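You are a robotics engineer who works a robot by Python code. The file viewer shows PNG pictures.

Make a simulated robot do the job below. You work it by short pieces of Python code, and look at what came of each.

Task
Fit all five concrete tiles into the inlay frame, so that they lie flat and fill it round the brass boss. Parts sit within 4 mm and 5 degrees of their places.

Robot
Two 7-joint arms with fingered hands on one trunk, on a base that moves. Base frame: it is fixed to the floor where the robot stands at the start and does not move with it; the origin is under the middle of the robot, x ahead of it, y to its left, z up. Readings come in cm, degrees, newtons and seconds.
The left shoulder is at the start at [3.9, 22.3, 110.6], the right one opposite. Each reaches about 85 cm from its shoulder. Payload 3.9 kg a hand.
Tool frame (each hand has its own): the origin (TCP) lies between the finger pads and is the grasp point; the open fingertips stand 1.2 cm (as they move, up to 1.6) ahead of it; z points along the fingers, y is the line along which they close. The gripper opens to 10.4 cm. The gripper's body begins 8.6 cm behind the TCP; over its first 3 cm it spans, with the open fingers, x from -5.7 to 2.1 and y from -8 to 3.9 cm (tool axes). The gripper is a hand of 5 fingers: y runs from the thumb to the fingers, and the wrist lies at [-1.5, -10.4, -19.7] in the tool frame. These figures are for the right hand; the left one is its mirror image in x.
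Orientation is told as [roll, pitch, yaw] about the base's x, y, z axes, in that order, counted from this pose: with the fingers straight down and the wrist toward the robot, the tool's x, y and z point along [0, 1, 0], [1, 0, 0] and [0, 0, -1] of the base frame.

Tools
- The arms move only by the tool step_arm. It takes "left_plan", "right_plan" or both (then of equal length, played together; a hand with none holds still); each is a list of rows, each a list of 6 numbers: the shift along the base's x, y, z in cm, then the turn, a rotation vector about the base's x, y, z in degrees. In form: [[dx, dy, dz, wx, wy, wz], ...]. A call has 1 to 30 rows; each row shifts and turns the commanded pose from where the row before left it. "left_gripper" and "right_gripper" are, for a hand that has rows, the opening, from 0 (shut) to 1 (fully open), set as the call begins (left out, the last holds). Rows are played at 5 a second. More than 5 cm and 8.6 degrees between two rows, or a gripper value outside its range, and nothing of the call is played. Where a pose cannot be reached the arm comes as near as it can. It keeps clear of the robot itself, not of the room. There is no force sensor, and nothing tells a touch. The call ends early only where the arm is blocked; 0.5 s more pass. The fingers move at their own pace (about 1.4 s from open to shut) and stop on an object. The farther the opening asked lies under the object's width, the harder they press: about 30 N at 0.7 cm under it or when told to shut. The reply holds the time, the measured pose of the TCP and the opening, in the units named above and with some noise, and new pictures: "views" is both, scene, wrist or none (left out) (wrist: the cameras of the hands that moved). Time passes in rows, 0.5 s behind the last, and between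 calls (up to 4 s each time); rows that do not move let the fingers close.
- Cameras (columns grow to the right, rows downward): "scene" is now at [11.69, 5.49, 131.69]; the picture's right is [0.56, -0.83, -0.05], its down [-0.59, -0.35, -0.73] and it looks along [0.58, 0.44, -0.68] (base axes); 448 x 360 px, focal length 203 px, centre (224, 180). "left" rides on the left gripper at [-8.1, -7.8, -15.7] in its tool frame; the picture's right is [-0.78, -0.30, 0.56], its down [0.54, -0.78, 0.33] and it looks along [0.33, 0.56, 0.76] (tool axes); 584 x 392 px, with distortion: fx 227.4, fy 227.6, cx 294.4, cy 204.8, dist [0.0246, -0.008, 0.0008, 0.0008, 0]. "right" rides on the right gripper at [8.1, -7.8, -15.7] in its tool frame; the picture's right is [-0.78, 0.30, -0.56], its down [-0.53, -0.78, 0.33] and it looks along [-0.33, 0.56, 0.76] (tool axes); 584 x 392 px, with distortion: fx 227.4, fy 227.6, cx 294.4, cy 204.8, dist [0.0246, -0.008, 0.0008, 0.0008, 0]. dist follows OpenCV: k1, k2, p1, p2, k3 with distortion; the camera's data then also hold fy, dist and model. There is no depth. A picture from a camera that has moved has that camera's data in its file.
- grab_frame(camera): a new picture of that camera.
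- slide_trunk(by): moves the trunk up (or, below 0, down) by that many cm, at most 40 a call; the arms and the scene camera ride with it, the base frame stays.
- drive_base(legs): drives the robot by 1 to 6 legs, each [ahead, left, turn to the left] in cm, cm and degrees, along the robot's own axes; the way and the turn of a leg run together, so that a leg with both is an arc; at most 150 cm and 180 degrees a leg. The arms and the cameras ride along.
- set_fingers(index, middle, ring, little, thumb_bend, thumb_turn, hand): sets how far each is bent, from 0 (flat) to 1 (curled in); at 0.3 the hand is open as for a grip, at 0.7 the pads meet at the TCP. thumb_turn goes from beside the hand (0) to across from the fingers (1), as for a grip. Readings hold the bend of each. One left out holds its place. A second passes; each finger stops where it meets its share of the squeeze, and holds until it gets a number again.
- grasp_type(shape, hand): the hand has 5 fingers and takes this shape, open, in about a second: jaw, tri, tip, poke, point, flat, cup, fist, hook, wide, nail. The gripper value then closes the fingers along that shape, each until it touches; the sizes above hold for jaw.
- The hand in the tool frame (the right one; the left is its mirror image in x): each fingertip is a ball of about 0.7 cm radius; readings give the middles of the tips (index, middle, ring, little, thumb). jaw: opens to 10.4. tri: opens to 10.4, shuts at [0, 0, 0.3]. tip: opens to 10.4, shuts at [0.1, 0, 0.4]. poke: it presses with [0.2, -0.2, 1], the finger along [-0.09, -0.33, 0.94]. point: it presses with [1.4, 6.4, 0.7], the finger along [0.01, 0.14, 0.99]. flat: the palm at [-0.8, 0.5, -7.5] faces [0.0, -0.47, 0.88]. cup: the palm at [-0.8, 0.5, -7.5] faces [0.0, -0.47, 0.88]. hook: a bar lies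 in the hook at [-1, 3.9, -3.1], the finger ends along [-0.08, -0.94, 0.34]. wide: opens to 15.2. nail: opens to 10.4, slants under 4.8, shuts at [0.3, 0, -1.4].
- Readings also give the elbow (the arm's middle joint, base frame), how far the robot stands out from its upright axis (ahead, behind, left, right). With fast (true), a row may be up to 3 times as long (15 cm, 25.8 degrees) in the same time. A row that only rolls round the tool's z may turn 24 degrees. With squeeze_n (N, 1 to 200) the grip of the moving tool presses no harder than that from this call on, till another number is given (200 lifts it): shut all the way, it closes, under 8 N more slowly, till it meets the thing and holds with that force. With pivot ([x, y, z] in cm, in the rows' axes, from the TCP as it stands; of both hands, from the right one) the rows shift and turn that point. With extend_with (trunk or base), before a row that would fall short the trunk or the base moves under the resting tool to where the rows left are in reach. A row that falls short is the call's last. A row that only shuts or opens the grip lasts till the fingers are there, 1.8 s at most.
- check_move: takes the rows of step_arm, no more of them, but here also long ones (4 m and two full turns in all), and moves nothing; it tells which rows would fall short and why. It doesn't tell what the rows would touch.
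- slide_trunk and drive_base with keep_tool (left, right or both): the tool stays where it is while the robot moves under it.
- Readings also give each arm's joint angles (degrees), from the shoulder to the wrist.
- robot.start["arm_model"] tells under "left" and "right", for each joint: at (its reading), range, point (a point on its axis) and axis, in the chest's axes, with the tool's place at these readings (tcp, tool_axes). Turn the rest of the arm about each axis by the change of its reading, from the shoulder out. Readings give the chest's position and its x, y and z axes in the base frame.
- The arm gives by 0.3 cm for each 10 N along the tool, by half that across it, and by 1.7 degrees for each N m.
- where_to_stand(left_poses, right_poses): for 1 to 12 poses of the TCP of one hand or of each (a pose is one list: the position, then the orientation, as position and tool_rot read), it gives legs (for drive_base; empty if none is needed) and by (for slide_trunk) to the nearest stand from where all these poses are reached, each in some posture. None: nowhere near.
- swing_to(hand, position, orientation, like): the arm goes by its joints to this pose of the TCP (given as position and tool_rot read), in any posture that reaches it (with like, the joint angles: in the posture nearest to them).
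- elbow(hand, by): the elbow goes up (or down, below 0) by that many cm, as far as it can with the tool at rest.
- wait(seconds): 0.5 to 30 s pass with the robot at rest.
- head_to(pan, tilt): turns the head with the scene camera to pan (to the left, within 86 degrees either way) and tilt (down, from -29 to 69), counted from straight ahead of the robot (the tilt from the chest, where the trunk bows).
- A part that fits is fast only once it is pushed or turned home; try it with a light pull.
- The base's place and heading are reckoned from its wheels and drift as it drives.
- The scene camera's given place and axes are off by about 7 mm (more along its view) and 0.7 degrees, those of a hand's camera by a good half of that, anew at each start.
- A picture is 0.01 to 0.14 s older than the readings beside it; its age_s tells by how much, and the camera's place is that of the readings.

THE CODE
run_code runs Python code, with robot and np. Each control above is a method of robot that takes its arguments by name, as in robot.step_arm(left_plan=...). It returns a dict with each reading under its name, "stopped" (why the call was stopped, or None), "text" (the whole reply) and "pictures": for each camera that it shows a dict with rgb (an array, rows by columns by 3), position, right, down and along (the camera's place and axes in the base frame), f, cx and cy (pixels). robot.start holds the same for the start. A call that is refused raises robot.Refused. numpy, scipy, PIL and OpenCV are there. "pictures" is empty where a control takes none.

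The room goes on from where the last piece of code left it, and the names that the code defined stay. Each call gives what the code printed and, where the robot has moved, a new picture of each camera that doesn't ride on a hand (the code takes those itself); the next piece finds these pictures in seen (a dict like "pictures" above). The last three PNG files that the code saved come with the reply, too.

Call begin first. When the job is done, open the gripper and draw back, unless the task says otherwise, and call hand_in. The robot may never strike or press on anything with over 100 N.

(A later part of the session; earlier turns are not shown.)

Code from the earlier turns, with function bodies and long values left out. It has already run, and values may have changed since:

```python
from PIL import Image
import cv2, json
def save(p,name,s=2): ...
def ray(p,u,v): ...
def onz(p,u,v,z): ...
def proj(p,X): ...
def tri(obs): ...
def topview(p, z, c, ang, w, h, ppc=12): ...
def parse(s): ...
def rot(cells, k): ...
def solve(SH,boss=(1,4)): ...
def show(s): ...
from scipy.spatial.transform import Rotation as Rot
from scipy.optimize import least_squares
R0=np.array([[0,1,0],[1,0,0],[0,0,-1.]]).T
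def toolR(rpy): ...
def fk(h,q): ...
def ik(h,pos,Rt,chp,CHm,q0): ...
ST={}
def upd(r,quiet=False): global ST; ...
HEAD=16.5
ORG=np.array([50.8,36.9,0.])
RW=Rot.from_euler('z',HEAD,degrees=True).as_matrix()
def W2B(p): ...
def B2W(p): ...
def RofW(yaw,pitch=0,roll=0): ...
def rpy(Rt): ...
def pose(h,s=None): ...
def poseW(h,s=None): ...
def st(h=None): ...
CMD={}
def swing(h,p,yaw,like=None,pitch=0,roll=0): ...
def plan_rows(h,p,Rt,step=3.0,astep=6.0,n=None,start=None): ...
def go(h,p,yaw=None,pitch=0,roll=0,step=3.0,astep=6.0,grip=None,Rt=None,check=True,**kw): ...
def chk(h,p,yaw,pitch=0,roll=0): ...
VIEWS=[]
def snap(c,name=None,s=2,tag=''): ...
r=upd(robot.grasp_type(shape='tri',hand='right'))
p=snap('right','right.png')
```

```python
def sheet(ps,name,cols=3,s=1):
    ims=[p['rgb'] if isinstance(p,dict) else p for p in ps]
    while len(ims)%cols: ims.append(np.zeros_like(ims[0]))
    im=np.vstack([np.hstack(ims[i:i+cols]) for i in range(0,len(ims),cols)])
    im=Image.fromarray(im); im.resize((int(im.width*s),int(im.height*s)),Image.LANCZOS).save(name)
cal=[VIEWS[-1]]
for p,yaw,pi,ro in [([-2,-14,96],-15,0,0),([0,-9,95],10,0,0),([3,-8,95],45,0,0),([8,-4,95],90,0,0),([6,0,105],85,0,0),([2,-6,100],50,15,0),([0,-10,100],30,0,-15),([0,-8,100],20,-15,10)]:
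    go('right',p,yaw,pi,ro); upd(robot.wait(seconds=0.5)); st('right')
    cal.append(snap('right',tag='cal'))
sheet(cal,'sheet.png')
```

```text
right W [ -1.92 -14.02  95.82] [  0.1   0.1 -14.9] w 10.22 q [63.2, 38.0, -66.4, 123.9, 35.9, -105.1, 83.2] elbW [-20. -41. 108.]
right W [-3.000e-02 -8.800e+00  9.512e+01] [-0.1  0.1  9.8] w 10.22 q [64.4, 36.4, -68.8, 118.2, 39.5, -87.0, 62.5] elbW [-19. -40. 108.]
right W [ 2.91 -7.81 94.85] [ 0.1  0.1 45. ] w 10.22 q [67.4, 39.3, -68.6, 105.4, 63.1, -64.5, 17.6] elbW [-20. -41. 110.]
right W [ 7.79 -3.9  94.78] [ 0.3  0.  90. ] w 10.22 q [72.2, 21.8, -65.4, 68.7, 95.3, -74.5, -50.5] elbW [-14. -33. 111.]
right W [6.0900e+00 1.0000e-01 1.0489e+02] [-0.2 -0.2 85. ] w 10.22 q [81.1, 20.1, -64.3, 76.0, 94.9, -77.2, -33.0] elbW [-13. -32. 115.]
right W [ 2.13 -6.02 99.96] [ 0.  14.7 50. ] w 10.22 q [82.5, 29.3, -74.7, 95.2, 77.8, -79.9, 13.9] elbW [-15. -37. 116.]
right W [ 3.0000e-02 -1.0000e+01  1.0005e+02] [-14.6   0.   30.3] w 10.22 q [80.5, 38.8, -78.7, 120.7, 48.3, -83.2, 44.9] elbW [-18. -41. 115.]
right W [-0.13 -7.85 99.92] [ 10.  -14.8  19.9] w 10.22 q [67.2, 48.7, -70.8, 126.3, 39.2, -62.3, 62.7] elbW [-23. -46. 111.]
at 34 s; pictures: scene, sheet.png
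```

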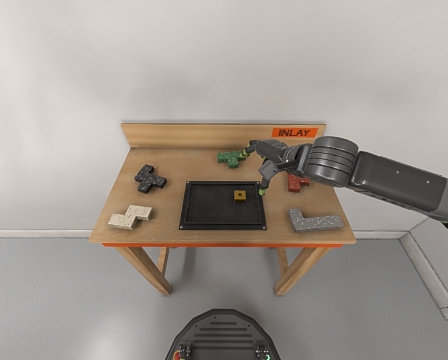

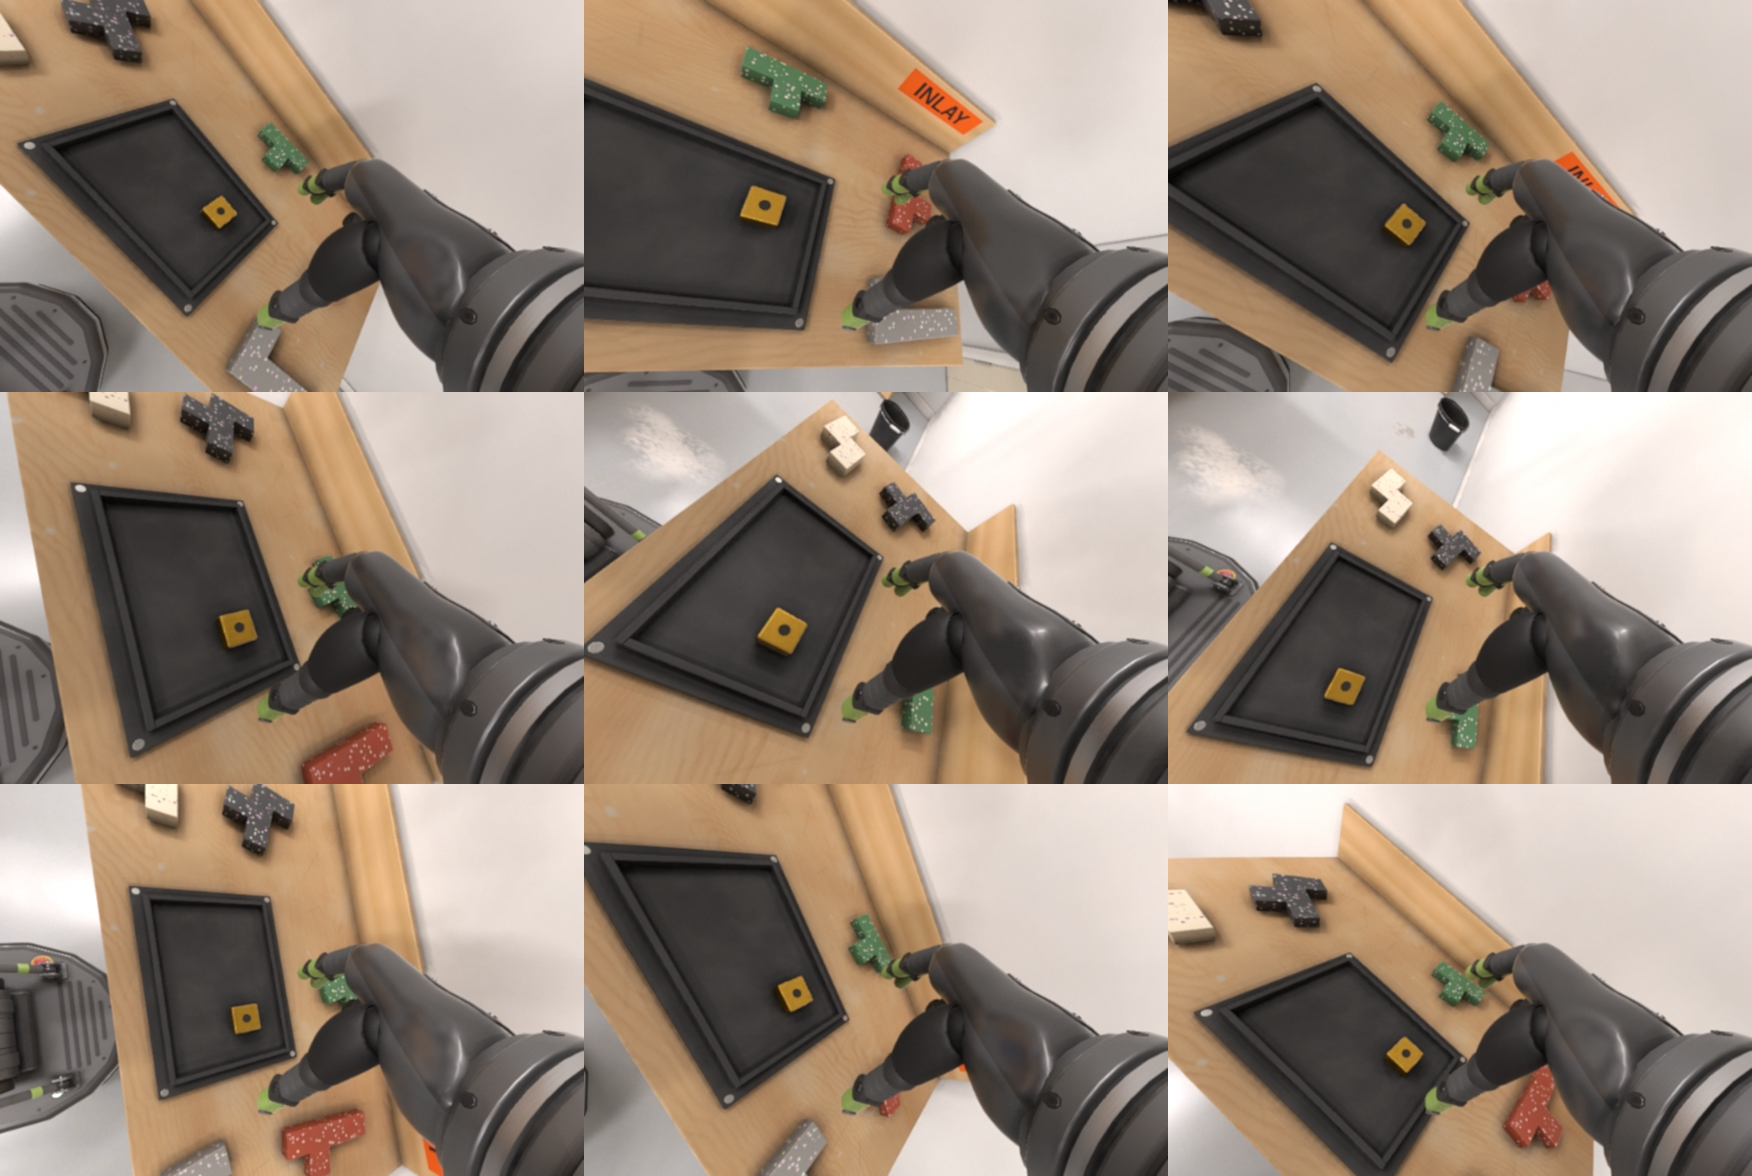

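```python
go('right',[-5,-30,105],20)
r=upd(robot.grasp_type(shape='tri',hand='left'))
chk('left',[-2,12,102],-20)
call=[]
for p,yaw,pi,ro in [([-2,12,102],-20,0,0),([-2,12,96],15,0,0),([0,7,95],-10,0,0),([3,8,95],-45,0,0),([8,4,95],-90,0,0),([6,0,105],-85,0,0),([2,6,100],-50,15,0),([0,10,100],-30,0,15),([0,8,100],-20,-15,-10)]:
    go('left',p,yaw,pi,ro); upd(robot.wait(seconds=0.5)); st('left')
    call.append(snap('left',tag='cal'))
sheet(call,'sheet.png')
go('left',[-5,30,105],-20)
```

```text
every row is in reach
left fingertips at the last pose, as now bent (base frame): [[51.3, 46.5, 101.8], [51.5, 48.2, 101.7], [45.0, 50.2, 107.2], [44.9, 51.3, 107.6], [39.7, 48.0, 101.9]]
left W [ -1.81  11.8  102.03] [  0.3  -0.1 -20.1] w 10.19 q [-48.6, 142.2, 45.8, 124.1, 66.5, -42.8, 76.3] elbW [-23.  41. 136.]
  dev [-0.03 -0.03  1.04] 5.7
left W [-2.04 11.99 97.05] [0.3 0.4 9.3] w 10.19 q [-66.5, 146.7, 57.7, 123.5, 56.5, -71.2, 108.4] elbW [-18.  39. 130.]
  dev [-1.42  3.64  1.7 ] 11.5
left W [-1.36 10.65 96.72] [-0.1  0.3  1.6] w 10.19 q [-66.8, 146.8, 57.4, 122.3, 55.0, -65.8, 102.3] elbW [-17.  39. 130.]
  dev [-1.49  3.58  1.85] 12.0
left W [ 1.56 11.56 96.86] [ -0.2   0.3 -33. ] w 10.19 q [-62.6, 139.9, 50.4, 113.6, 67.9, -34.3, 53.9] elbW [-20.  42. 130.]
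  dev [-3.06  4.91  1.87] 25.9
left W [ 4.93  8.9  96.88] [  0.    0.  -64.1] w 10.19 q [-67.4, 146.2, 52.1, 94.2, 124.3, -29.1, -25.6] elbW [-17.  39. 129.]
  dev [-3.25  4.71  1.76] 26.0
left W [  2.65   4.76 106.8 ] [  0.    0.2 -59. ] w 10.19 q [-58.8, 146.9, 61.0, 99.9, 114.5, -38.5, -2.2] elbW [-19.  39. 134.]
  dev [-2.91  4.66  2.08] 26.1
left W [ -1.    10.75 102.06] [  6.8  13.3 -23. ] w 10.19 q [-59.4, 146.9, 61.0, 111.4, 85.1, -60.0, 53.0] elbW [-19.  39. 133.]
  dev [-3.19  4.87  1.93] 26.0
left W [ -3.19  14.88 101.91] [13.4 -6.4 -4.8] w 10.19 q [-57.0, 144.7, 55.2, 131.8, 53.6, -75.2, 95.3] elbW [-20.  40. 134.]
  dev [-3.15  4.96  1.92] 26.0
left W [ -3.14  12.96 101.94] [-15.9  -9.4   6. ] w 10.19 q [-55.9, 132.6, 49.4, 136.6, 39.0, -58.4, 119.1] elbW [-24.  45. 132.]
  dev [-2.81  5.    1.98] 25.6
at 60 s; pictures: scene, sheet.png
```

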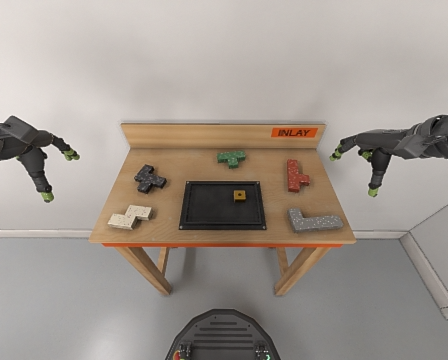

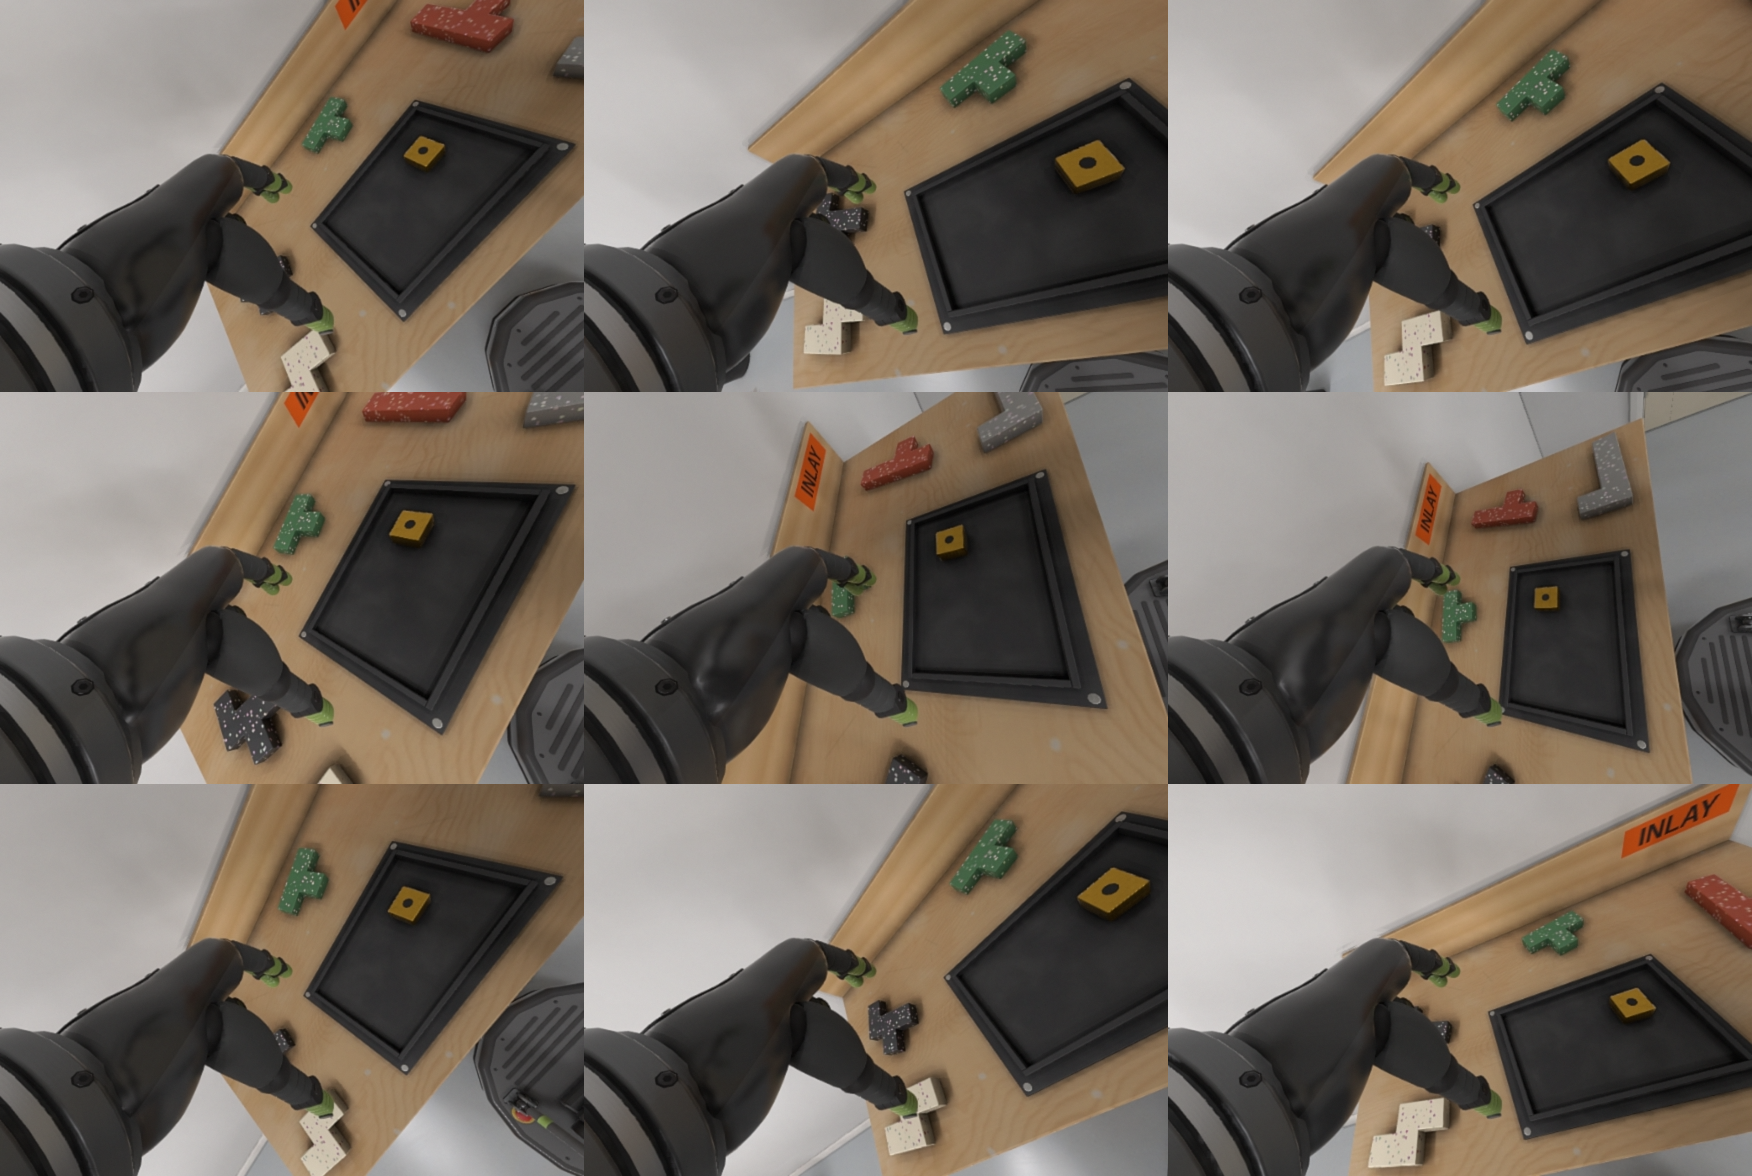

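```python
def go(h,p,yaw=None,pitch=0,roll=0,step=3.0,astep=6.0,grip=None,Rt=None,tol=0.6,**kw):
    global LAST
    if Rt is None: Rt=CMD[h][1] if yaw is None else RofW(yaw,pitch,roll)
    rows=plan_rows(h,p,Rt,step,astep)
    for i in range(0,len(rows),30):
        a={h+'_plan':rows[i:i+30]}
        if grip is not None: a[h+'_gripper']=float(grip)
        r=LAST=upd(robot.step_arm(**a,**kw))
        if r.get('stopped'):
            CMD[h]=pose(h); print(r['text'][:600]); raise RuntimeError('stopped')
    CMD[h]=(W2B(p),Rt)
    pm,Rm=pose(h); e=np.linalg.norm(pm-W2B(p)); ea=np.degrees(Rot.from_matrix(Rm@Rt.T).magnitude())
    extra=[l for l in r['text'].split('\n') if 'short' in l or 'reach' in l or 'block' in l]
    if extra: print(extra)
    if e>0.35 or ea>1.2: print('  dev',np.round(B2W(pm)-np.array(p),2),round(ea,1))
    if e>tol or ea>3 or extra:
        print(r['text'][-500:]); raise RuntimeError('fell short')
    return r
st()
r=swing('left',[-3,32,112],-20,like=[70,55,-50,115,70,-88,35])
st()
print(r['text'][-400:])
```

```text
left W [ -7.81  35.   106.98] [-0.1  0.   5.6] w 10.19 q [-16.0, 93.8, 30.2, 131.3, 72.9, -73.1, 51.9] elbW [-41.  55. 123.]
right W [ -4.92 -30.06 104.96] [ 0.  -0.5 19.9] w 10.22 q [80.6, 80.6, -68.8, 125.1, 78.7, -65.8, 26.7] elbW [-37. -54. 120.]
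left W [ -2.93  32.03 111.92] [ -0.   -0.1 -20. ] w 10.19 q [-19.0, 108.8, 36.3, 114.9, 101.4, -59.3, 17.5] elbW [-38.  53. 128.]
right W [ -4.88 -30.08 104.91] [-0.1 -0.2 20.1] w 10.22 q [99.8, 81.0, -84.7, 124.9, 82.6, -66.2, 26.6] elbW [-37. -54. 119.]
0.05, -6.02, 0.21]]
right_joint angles: [99.8, 81.0, -84.7, 124.9, 82.6, -66.2, 26.6]
right_elbow: [30.87, -25.72, 119.04]
trunk travel left (down, up): [-31.5, 7.6]
robot x, y, heading: [7.14, 24.08, 16.2]
stands out: [50.5, 37.0, 60.5, 61.2]
chest position: [5.16, 23.32, 118.21]
chest axes: [[0.9588, 0.2821, -0.0345], [-0.2823, 0.9593, 0.0], [0.0331, 0.0097, 0.9994]]
head pan, tilt: [-0.1, 48.0]
at 64 s; pictures: scene
```

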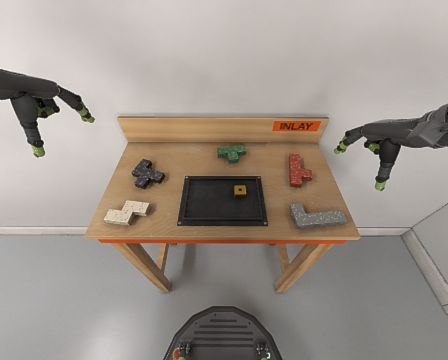

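```python
r=upd(robot.elbow(hand='left',by=-25)); print(r['text'][:200]); st('left')
r=upd(robot.elbow(hand='right',by=-15)); st('right')
print(ST['chest position'],ST['trunk travel left (down, up)'])
go('left',[-2,24,102],-20); st('left')
go('left',[-2,12,102],-20); st('left')
```

```text
t: 65.4
left_position: [38.9, 66.81, 111.92]
left_tool_rot: [-0.1, -0.1, -3.4]
left_width: 10.19
left_shape: tri
left_bend: [0.31, 0.3, 0.95, 0.96, 0.3, 0.97]
left_fingertips: [[-0.84, 5.82, 0.27], [0
left W [ -2.92  32.06 111.92] [ -0.1  -0.1 -19.9] w 10.19 q [-61.4, 102.3, 86.9, 114.8, 93.1, -73.0, 19.5] elbW [-36.  54. 122.]
right W [ -4.87 -30.07 104.91] [-0.1 -0.2 20.1] w 10.22 q [100.0, 81.0, -84.6, 124.9, 82.8, -66.4, 26.6] elbW [-37. -55. 119.]
[5.19, 23.23, 117.9] [-29.6, 9.6]
left W [ -1.88  23.97 102.02] [  0.    0.  -19.9] w 10.19 q [-50.5, 114.7, 51.6, 123.5, 75.9, -49.6, 43.5] elbW [-31.  51. 127.]
left W [ -2.13  12.14 102.05] [  0.    0.1 -19.8] w 10.19 q [-52.3, 138.4, 51.3, 124.6, 67.0, -47.3, 73.1] elbW [-23.  43. 134.]
at 71 s; pictures: scene
```

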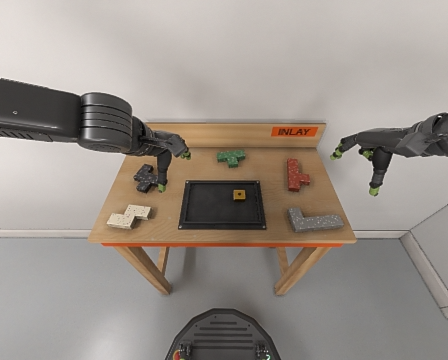

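```python
def ikW(h,p,yaw,q0,pitch=0,roll=0):
    return ik(h,W2B(p),RofW(yaw,pitch,roll),np.array(ST['chest position']),np.array(ST['chest axes']).T,np.array(q0,float))
go('left',[0,22,112],-20); st('left')
q,e=ikW('left',[3,22,110],-20,[60,40,-40,110,60,-90,30]); print(np.round(q),e)
r=swing('left',[3,22,110],-20,like=q); st('left'); print(r['text'][:200])
```

```text
left W [1.1000e-01 2.1930e+01 1.1205e+02] [  0.    0.1 -19.8] w 10.19 q [-37.9, 124.0, 50.7, 115.2, 94.5, -52.8, 36.7] elbW [-30.  48. 134.]
[ 66.  47. -35. 111.  65. -96.  26.] 0.00011492212964700198
left W [  3.    21.85 109.97] [ -0.1   0.  -19.8] w 10.19 q [70.7, 49.8, -42.2, 110.5, 67.6, -92.0, 28.1] elbW [-23.  46. 113.]
t: 77.5
left_position: [47.47, 58.7, 109.97]
left_tool_rot: [-0.1, 0.0, -3.3]
left_width: 10.19
left_shape: tri
left_bend: [0.31, 0.3, 0.95, 0.96, 0.3, 0.97]
left_fingertips: [[-0.84, 5.82, 0.27], [0.
at 77 s; pictures: scene
```

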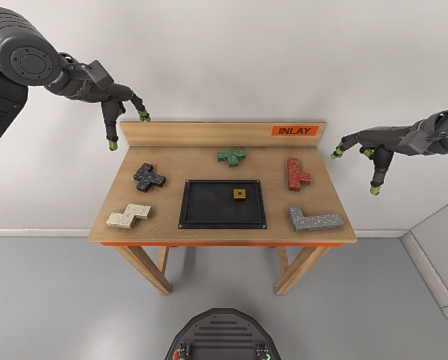

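```python
go('right',[4,-25,106],25); st('right')
for p,yaw,pi,ro in [([3,8,95],-45,0,0),([8,4,95],-90,0,0),([6,0,105],-85,0,0),([2,6,100],-50,15,0)]:
    go('left',p,yaw,pi,ro); upd(robot.wait(seconds=0.5)); st('left')
    call.append(snap('left',tag='cal'))
go('left',[4,25,106],-25); st('left')
def camW(p,corr=None):
    q=dict(p); Rc=np.array([p['right'],p['down'],p['along']]).T
    U,_,Vt=np.linalg.svd(Rc);Rc=U@Vt
    pos=np.array(p['position'],float)
    if corr is not None:
        pos=pos+Rc@corr[:3]; Rc=Rc@Rot.from_rotvec(np.radians(corr[3:6])).as_matrix()
    q['position']=B2W(pos); Rc=RW.T@Rc
    q['right'],q['down'],q['along']=Rc.T
    return q
LM=np.array([[8.65,-12.2,85.75],[-8.65,-12.2,85.75],[8.65,12.2,85.75],[-8.65,12.2,85.75],[1.85,-5.4,87.7]])
def blob(p,X,bright=True,rad=1.0,ppc=30):
    # finds the round mark near X in a rectified patch
    t=topview(p,X[2],X[:2],0,2*rad+1.6,2*rad+1.6,ppc).astype(float)
    g=t.mean(2) if bright else -t[...,0]
    if not bright: pass
    rr=0.33*ppc if bright else 0.45*ppc
    n=int(rr*1.7)+1; yy,xx=np.mgrid[-n:n+1,-n:n+1]; r=np.hypot(xx,yy)
    k=(r<=rr)/np.sum(r<=rr)-((r>rr*1.25)&(r<=rr*1.7))/np.sum((r>rr*1.25)&(r<=rr*1.7))
    f=cv2.filter2D(g,-1,k); m=int(0.8*ppc); f2=f[m:-m,m:-m]
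    i,j=np.unravel_index(np.argmax(f2),f2.shape); i+=m;j+=m
    # centroid refine
    sub=g[i-n:i+n+1,j-n:j+n+1]; lo=np.median(sub[(r>rr*1.25)&(r<=rr*1.7)]); hi=np.median(sub[r<rr*0.6])
    w=np.clip((sub-lo)/(hi-lo+1e-6)-0.4,0,0.3)*(r<=rr*1.4)
    if w.sum()<=0: return None,0,t
    di,dj=(w*yy).sum()/w.sum(),(w*xx).sum()/w.sum()
    H,Wd=g.shape
    Xn=np.array([X[0]-(i+di-H/2)/ppc,X[1]-(j+dj-Wd/2)/ppc,X[2]])
    t=np.ascontiguousarray(t.astype(np.uint8)); cv2.circle(t,(int(j+dj),int(i+di)),2,(255,0,0),-1)
    return proj(p,Xn)[0],f[i,j],t
OBS=[];tiles=[]
for vi,p in enumerate(cal+call):
    pw=camW(p)
    for li,X in enumerate(LM):
        uv=proj(pw,X)[0]
        if not(6<uv[0]<578 and 6<uv[1]<386): tiles.append(np.zeros((108,108,3),np.uint8)); continue
        uv,s,t=blob(pw,X,li<4)
        cv2.putText(t,'%d/%d %d'%(vi,li,s),(0,12),0,0.45,(0,255,255),1)
        tiles.append(t)
        if uv is not None: OBS.append((vi,li,uv,s))
sheet(tiles,'sheet.png',cols=15)
```

```text
dev [ 0.21  0.34 -0.16] 0.1
right W [  4.21 -24.66 105.84] [-0.1 -0.1 25. ] w 10.22 q [95.7, 62.1, -84.0, 107.5, 81.1, -64.1, 22.9] elbW [-27. -50. 121.]
  dev [ 0.27 -0.04  0.3 ] 0.2
left W [ 3.27  7.97 95.29] [  0.1   0.2 -45.1] w 10.19 q [58.1, 35.2, -53.7, 105.8, 58.9, -74.5, 12.3] elbW [-20.  40. 105.]
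left W [ 7.91  4.17 95.08] [  0.1  -0.2 -90.2] w 10.19 q [67.4, 20.0, -54.1, 70.2, 87.0, -81.3, -49.9] elbW [-15.  32. 108.]
  dev [-0.01  0.37 -0.04] 0.5
left W [  6.01   0.38 104.95] [  0.1   0.2 -85.4] w 10.19 q [75.7, 17.7, -53.4, 77.0, 86.9, -85.0, -32.5] elbW [-13.  31. 113.]
left W [ 1.94  5.93 99.83] [  0.1  15.1 -50.2] w 10.19 q [72.7, 26.3, -60.5, 96.0, 69.8, -90.2, 11.2] elbW [-15.  35. 111.]
left W [  4.    25.13 105.93] [  0.   -0.2 -25.1] w 10.19 q [66.4, 56.9, -45.8, 107.9, 71.7, -80.1, 17.5] elbW [-26.  49. 113.]
at 91 s; pictures: scene, sheet.png
```

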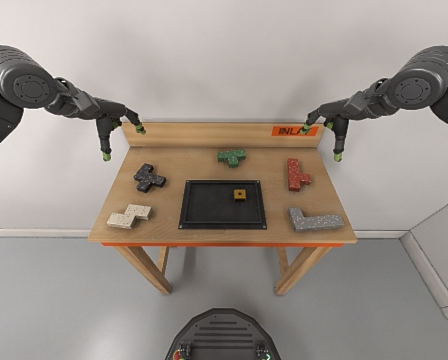

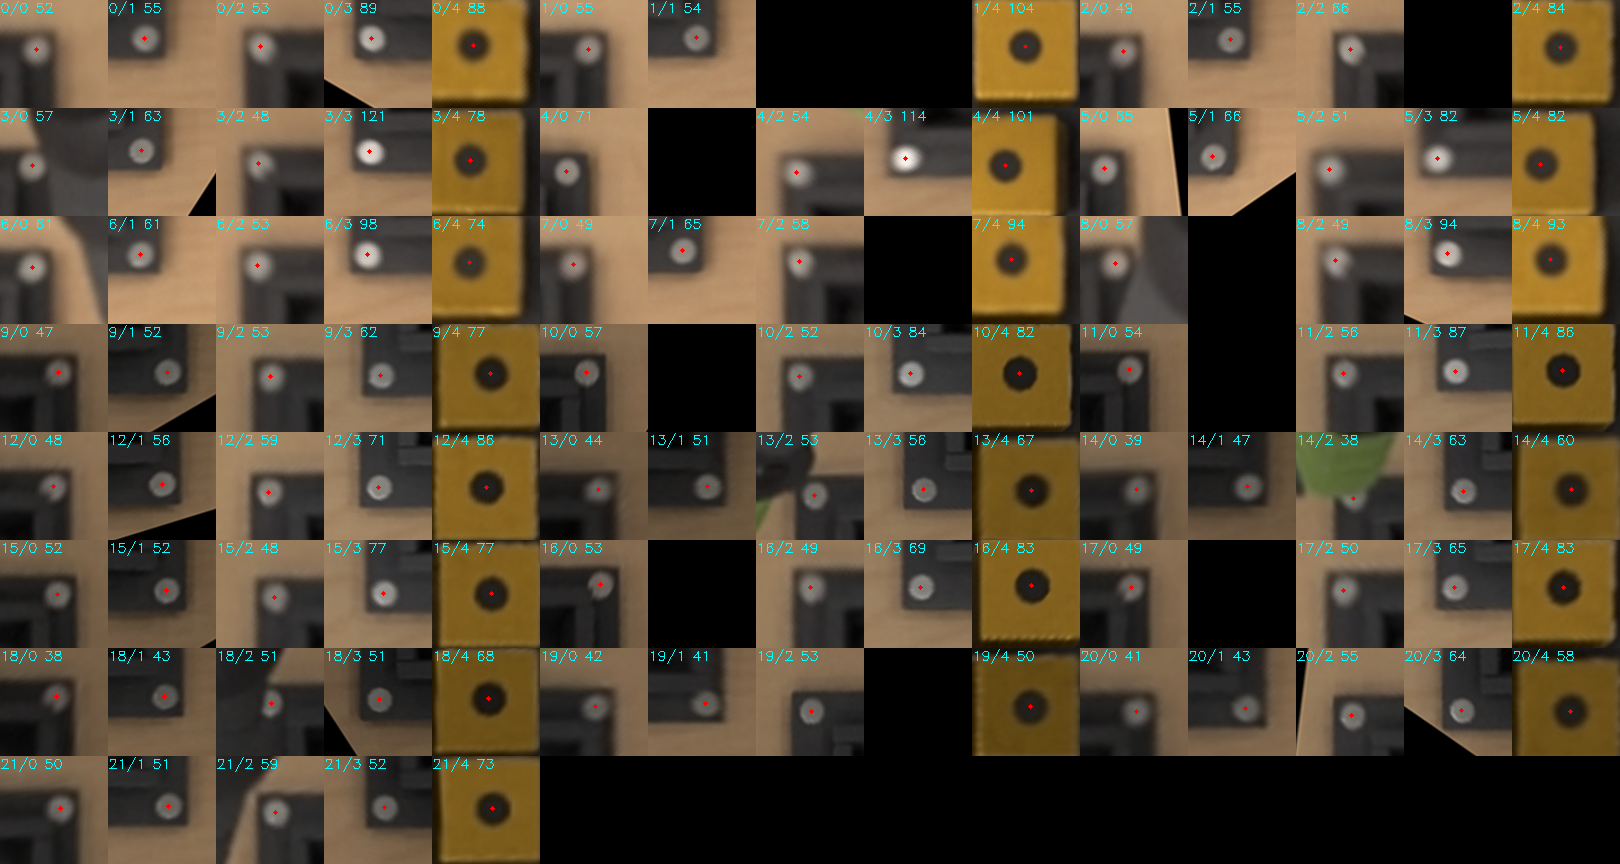

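```python
ALL=cal+call
OB=[o for o in OBS if (o[0],o[1]) not in [(14,2),(18,2)]]
def unpack(x): return x[:15].reshape(5,3),{'right':x[15:21],'left':x[21:27]},x[27:].reshape(-1,6)
def res(x):
    lm,cr,pv=unpack(x); out=[]
    cams=[camW(p,cr[p['cam']]+pv[i]) for i,p in enumerate(ALL)]
    for vi,li,uv,s in OB: out+=list((proj(cams[vi],lm[li])[0]-uv)/0.3)
    for c in cr.values(): out+=list(c[:3]/0.4)+list(c[3:]/0.5)
    out+=list((pv/np.array([.06,.06,.06,.1,.1,.1])).ravel())
    return np.array(out)
x0=np.r_[LM.ravel(),np.zeros(12+6*len(ALL))]
rr=least_squares(res,x0,loss='soft_l1')
lm,CR,pv=unpack(rr.x)
np.set_printoptions(suppress=True,precision=3,linewidth=150)
print(lm,CR); print('pix rms',np.sqrt(np.mean(rr.fun[:2*len(OB)]**2))*0.3); print(np.round(pv,2))
cov=np.linalg.inv(rr.jac.T@rr.jac); print(np.sqrt(np.diag(cov))[:27])
```

```text
[[  8.483 -11.886  85.628]
 [ -8.656 -11.974  85.55 ]
 [  8.331  12.433  85.7  ]
 [ -8.76   12.385  85.588]
 [  1.701  -5.163  87.606]] {'right': array([-0.091,  0.17 , -0.563, -0.217, -0.024, -0.379]), 'left': array([ 0.14 ,  0.256,  0.068, -0.198, -0.053,  0.127])}
pix rms 0.07387941667651797
[[ 0.03  0.02 -0.01 -0.02  0.02 -0.04]
 [ 0.   -0.01  0.02  0.01  0.01  0.  ]
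 [-0.04 -0.05  0.03  0.1  -0.05 -0.01]
 [ 0.04 -0.02  0.02  0.01  0.06  0.01]
 [ 0.03  0.   -0.05  0.01  0.05  0.03]
 [-0.02 -0.01 -0.    0.01 -0.03  0.  ]
 [-0.11 -0.    0.04 -0.   -0.07 -0.01]
 [-0.01  0.04 -0.1  -0.07 -0.02  0.01]
 [ 0.02  0.02 -0.   -0.04  0.02 -0.01]
 [-0.    0.02  0.07 -0.02 -0.04  0.05]
 [ 0.06 -0.06  0.    0.06  0.07 -0.04]
 [ 0.01  0.01 -0.05 -0.    0.05  0.02]
 [-0.06 -0.07  0.    0.08 -0.04 -0.  ]
 [-0.05  0.02 -0.06 -0.   -0.01  0.03]
 [-0.02  0.01  0.03  0.04 -0.03  0.08]
 [-0.07  0.01  0.03 -0.02 -0.09 -0.04]
 [ 0.01  0.06  0.04 -0.12 -0.03  0.04]
 [-0.01  0.   -0.03 -0.01 -0.01 -0.04]
 [ 0.06 -0.02 -0.02  0.01  0.07 -0.01]
 [ 0.04 -0.03 -0.04  0.06  0.05 -0.02]
 [-0.02  0.01  0.01 -0.01 -0.03  0.01]
 [ 0.03  0.03  0.01 -0.1   0.04 -0.06]]
[0.078 0.078 0.152 0.064 0.069 0.154 0.079 0.074 0.151 0.063 0.065 0.147 0.046 0.047 0.139 0.101 0.087 0.114 0.164 0.142 0.191 0.093 0.086 0.114
 0.157 0.125 0.19 ]
at 91 s; pictures: none, as the robot has not moved
```

```python
c0=lm[:4].mean(0); 
lmB=W2B(lm)
ORG=W2B([c0[0],c0[1],0]); HEAD+=0.28; RW=Rot.from_euler('z',HEAD,degrees=True).as_matrix()
LM=B2W(lmB); print(LM)
for i,p in enumerate(ALL): p['corr']=CR[p['cam']]+pv[i]
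def cw(p): return camW(p,p.get('corr',CR.get(p['cam'])))
def gam(im,g=0.55): return (255*(im/255.)**g).astype(np.uint8)
def grid(im,c,ppc,step=3.6,off=(0,0),col=(0,255,255)):
    im=np.ascontiguousarray(im);H,Wd=im.shape[:2]
    for k in range(-15,16):
        u=int(round(Wd/2-(k*step+off[1]-c[1])*ppc)); v=int(round(H/2-(k*step+off[0]-c[0])*ppc))
        for t in range(0,max(H,Wd),8):
            if 0<=u<Wd and t<H: im[t,u]=col
            if 0<=v<H and t<Wd: im[v,t]=col
    return im
ims=[grid(gam(topview(cw(ALL[i]),86.6,(0,0),0,28,21,30)),(0,0),30) for i in (3,4,12,19)]
sheet(ims,'sheet.png',cols=2)
save(dict(rgb=gam(ALL[4]['rgb'][60:370,0:330])),'a.png',4)
```

```text
[[  8.575 -12.168  85.628]
 [ -8.565 -12.172  85.55 ]
 [  8.541  12.152  85.7  ]
 [ -8.55   12.188  85.588]
 [  1.825  -5.411  87.606]]
at 91 s; pictures: sheet.png, a.png
```

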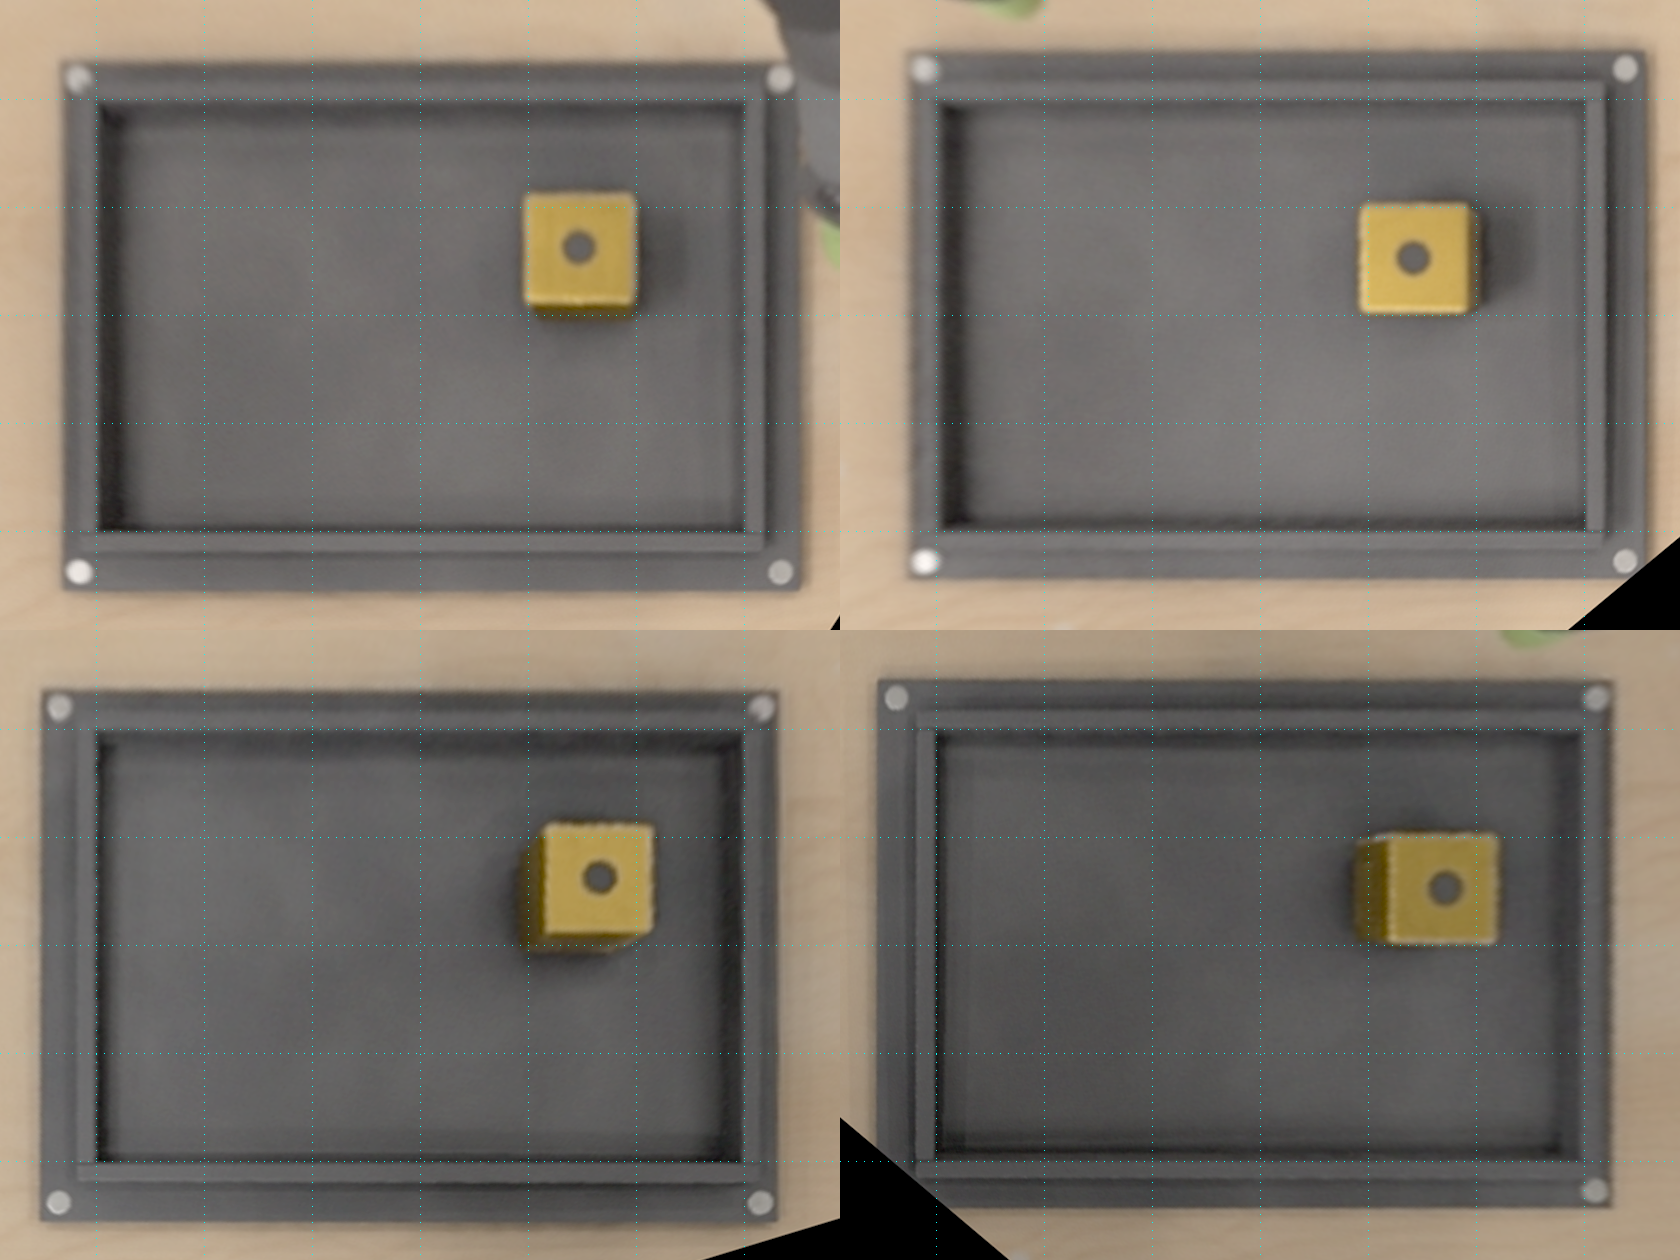

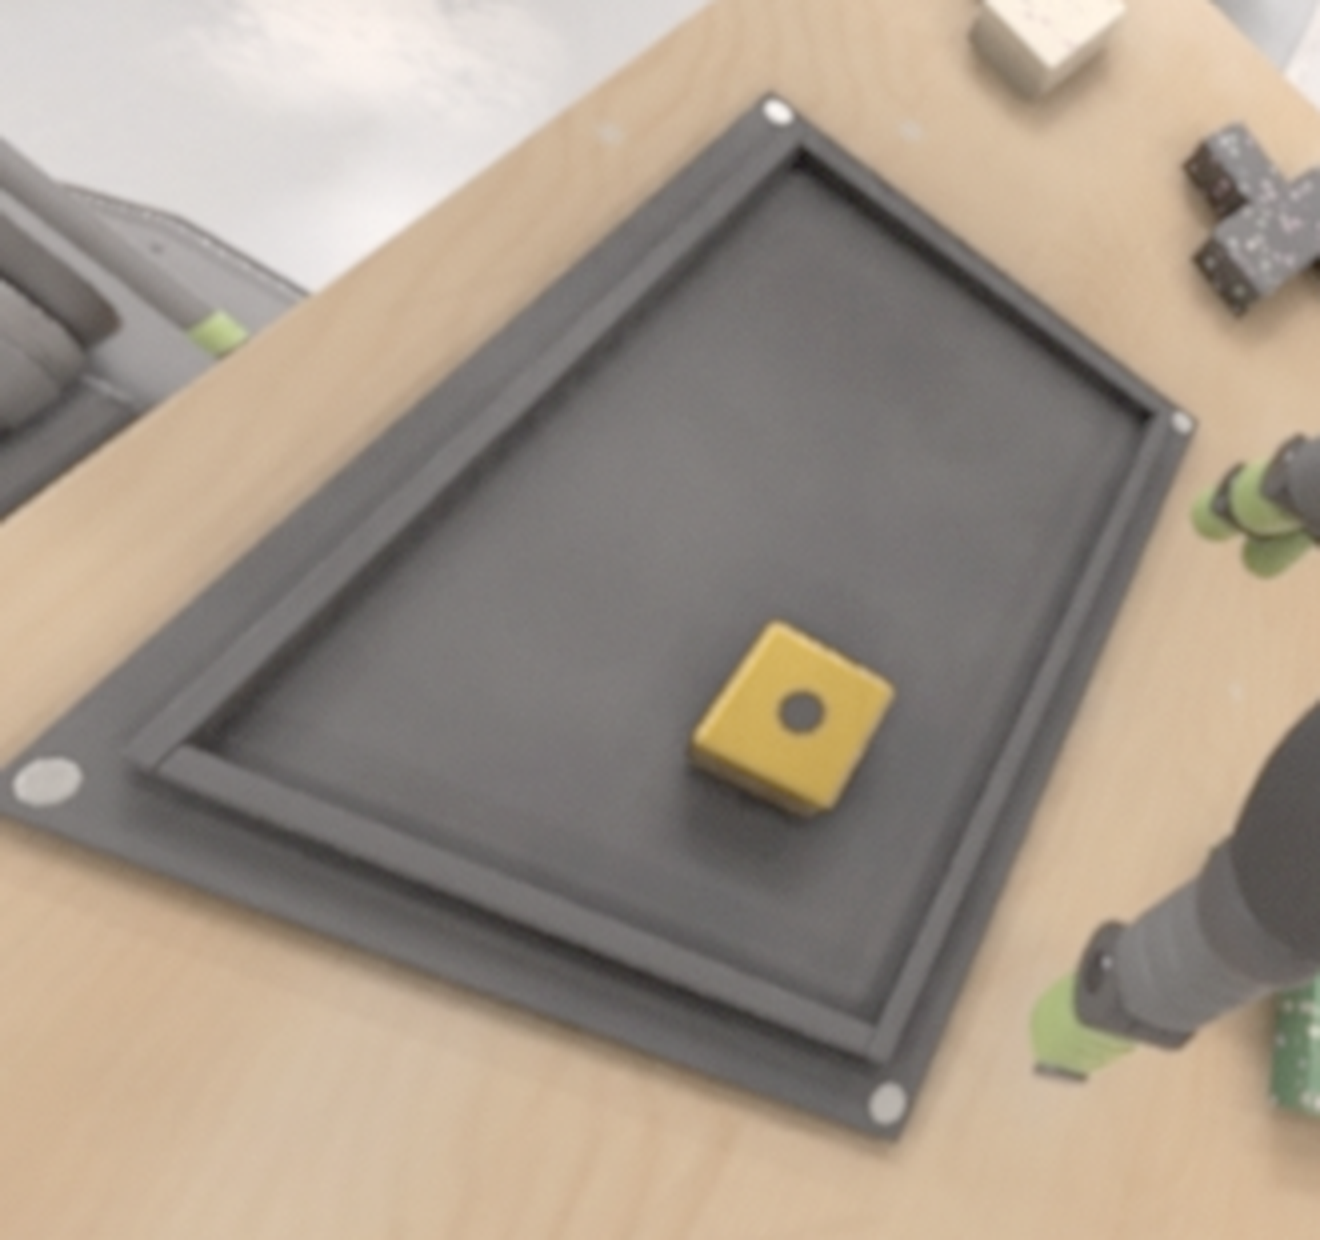

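```python
TV={n:[] for n in 'LYTSF'}
rough={'L':(-7.7,-26.3),'Y':(9.7,-25.5),'T':(19,-3.5),'F':(8.3,25),'S':(-5.3,27.4)}
def Rz(a): return Rot.from_euler('z',a,degrees=True).as_matrix()
def look(h,n,yaw,z=95,fw=2,side=7,pitch=0):
    sg=1 if h=='left' else -1
    p=np.array([*rough[n],z])+Rz(yaw)@np.array([fw,sg*side,0])
    go(h,p,yaw,pitch); upd(robot.wait(seconds=0.5)); st(h)
    v=snap(h,tag=n); TV[n].append(v); return v
vs=[]
vs.append(look('right','Y',20)); vs.append(look('right','Y',75))
vs.append(look('right','L',75)); vs.append(look('right','L',25,fw=4,side=6))
go('right',[4,-25,104],25)
vs.append(look('left','F',-20)); vs.append(look('left','F',-75))
vs.append(look('left','S',-75)); vs.append(look('left','S',-25,fw=4,side=6))
go('left',[4,25,104],-25)
vs.append(look('right','T',20,fw=-4,z=96))
go('right',[4,-25,104],25)
sheet(vs,'sheet.png')
```

```text
right W [ 14.14 -31.2   94.76] [ 0.2 -0.3 20.1] w 10.22 q [82.6, 53.8, -85.5, 80.4, 80.6, -49.4, 7.9] elbW [-23. -48. 116.]
right W [ 17.06 -25.42  95.12] [ 0.2 -0.2 75. ] w 10.22 q [82.1, 28.9, -73.8, 35.8, 111.2, -78.1, -73.5] elbW [-14. -37. 115.]
right W [ -0.46 -26.23  95.07] [ 0.2 -0.3 75. ] w 10.22 q [74.7, 63.8, -76.2, 97.0, 110.1, -63.5, -49.7] elbW [-29. -51. 115.]
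right W [ -1.68 -29.94  95.07] [ 0.2 -0.1 24.9] w 10.22 q [75.7, 76.3, -81.1, 117.3, 71.8, -50.5, 20.4] elbW [-35. -54. 117.]
left W [12.57 30.76 95.15] [  0.   -0.1 -20.2] w 10.19 q [59.5, 52.1, -49.7, 86.1, 66.1, -65.0, 5.7] elbW [-25.  47. 109.]
left W [15.72 25.02 95.08] [  0.    0.  -75.2] w 10.19 q [72.0, 31.0, -48.8, 46.5, 90.6, -84.5, -67.1] elbW [-16.  37. 111.]
  dev [-0.31 -0.04  0.28] 0.1
left W [ 1.68 27.26 95.28] [  0.    0.  -75.1] w 10.19 q [54.3, 56.5, -45.1, 91.0, 98.6, -78.1, -50.2] elbW [-27.  48. 109.]
left W [ 0.91 31.35 95.02] [ -0.2   0.  -25.3] w 10.19 q [45.1, 70.5, -43.6, 111.2, 71.5, -60.1, 10.3] elbW [-34.  53. 112.]
  dev [ 0.18  0.46 -0.2 ] 0.3
right W [ 17.87 -11.22  95.81] [ 0.1  0.  20.3] w 10.22 q [80.7, 27.5, -79.7, 73.5, 62.7, -58.9, 28.8] elbW [-14. -36. 115.]
  dev [-0.37  0.26 -0.1 ] 0.2
at 121 s; pictures: scene, sheet.png
```

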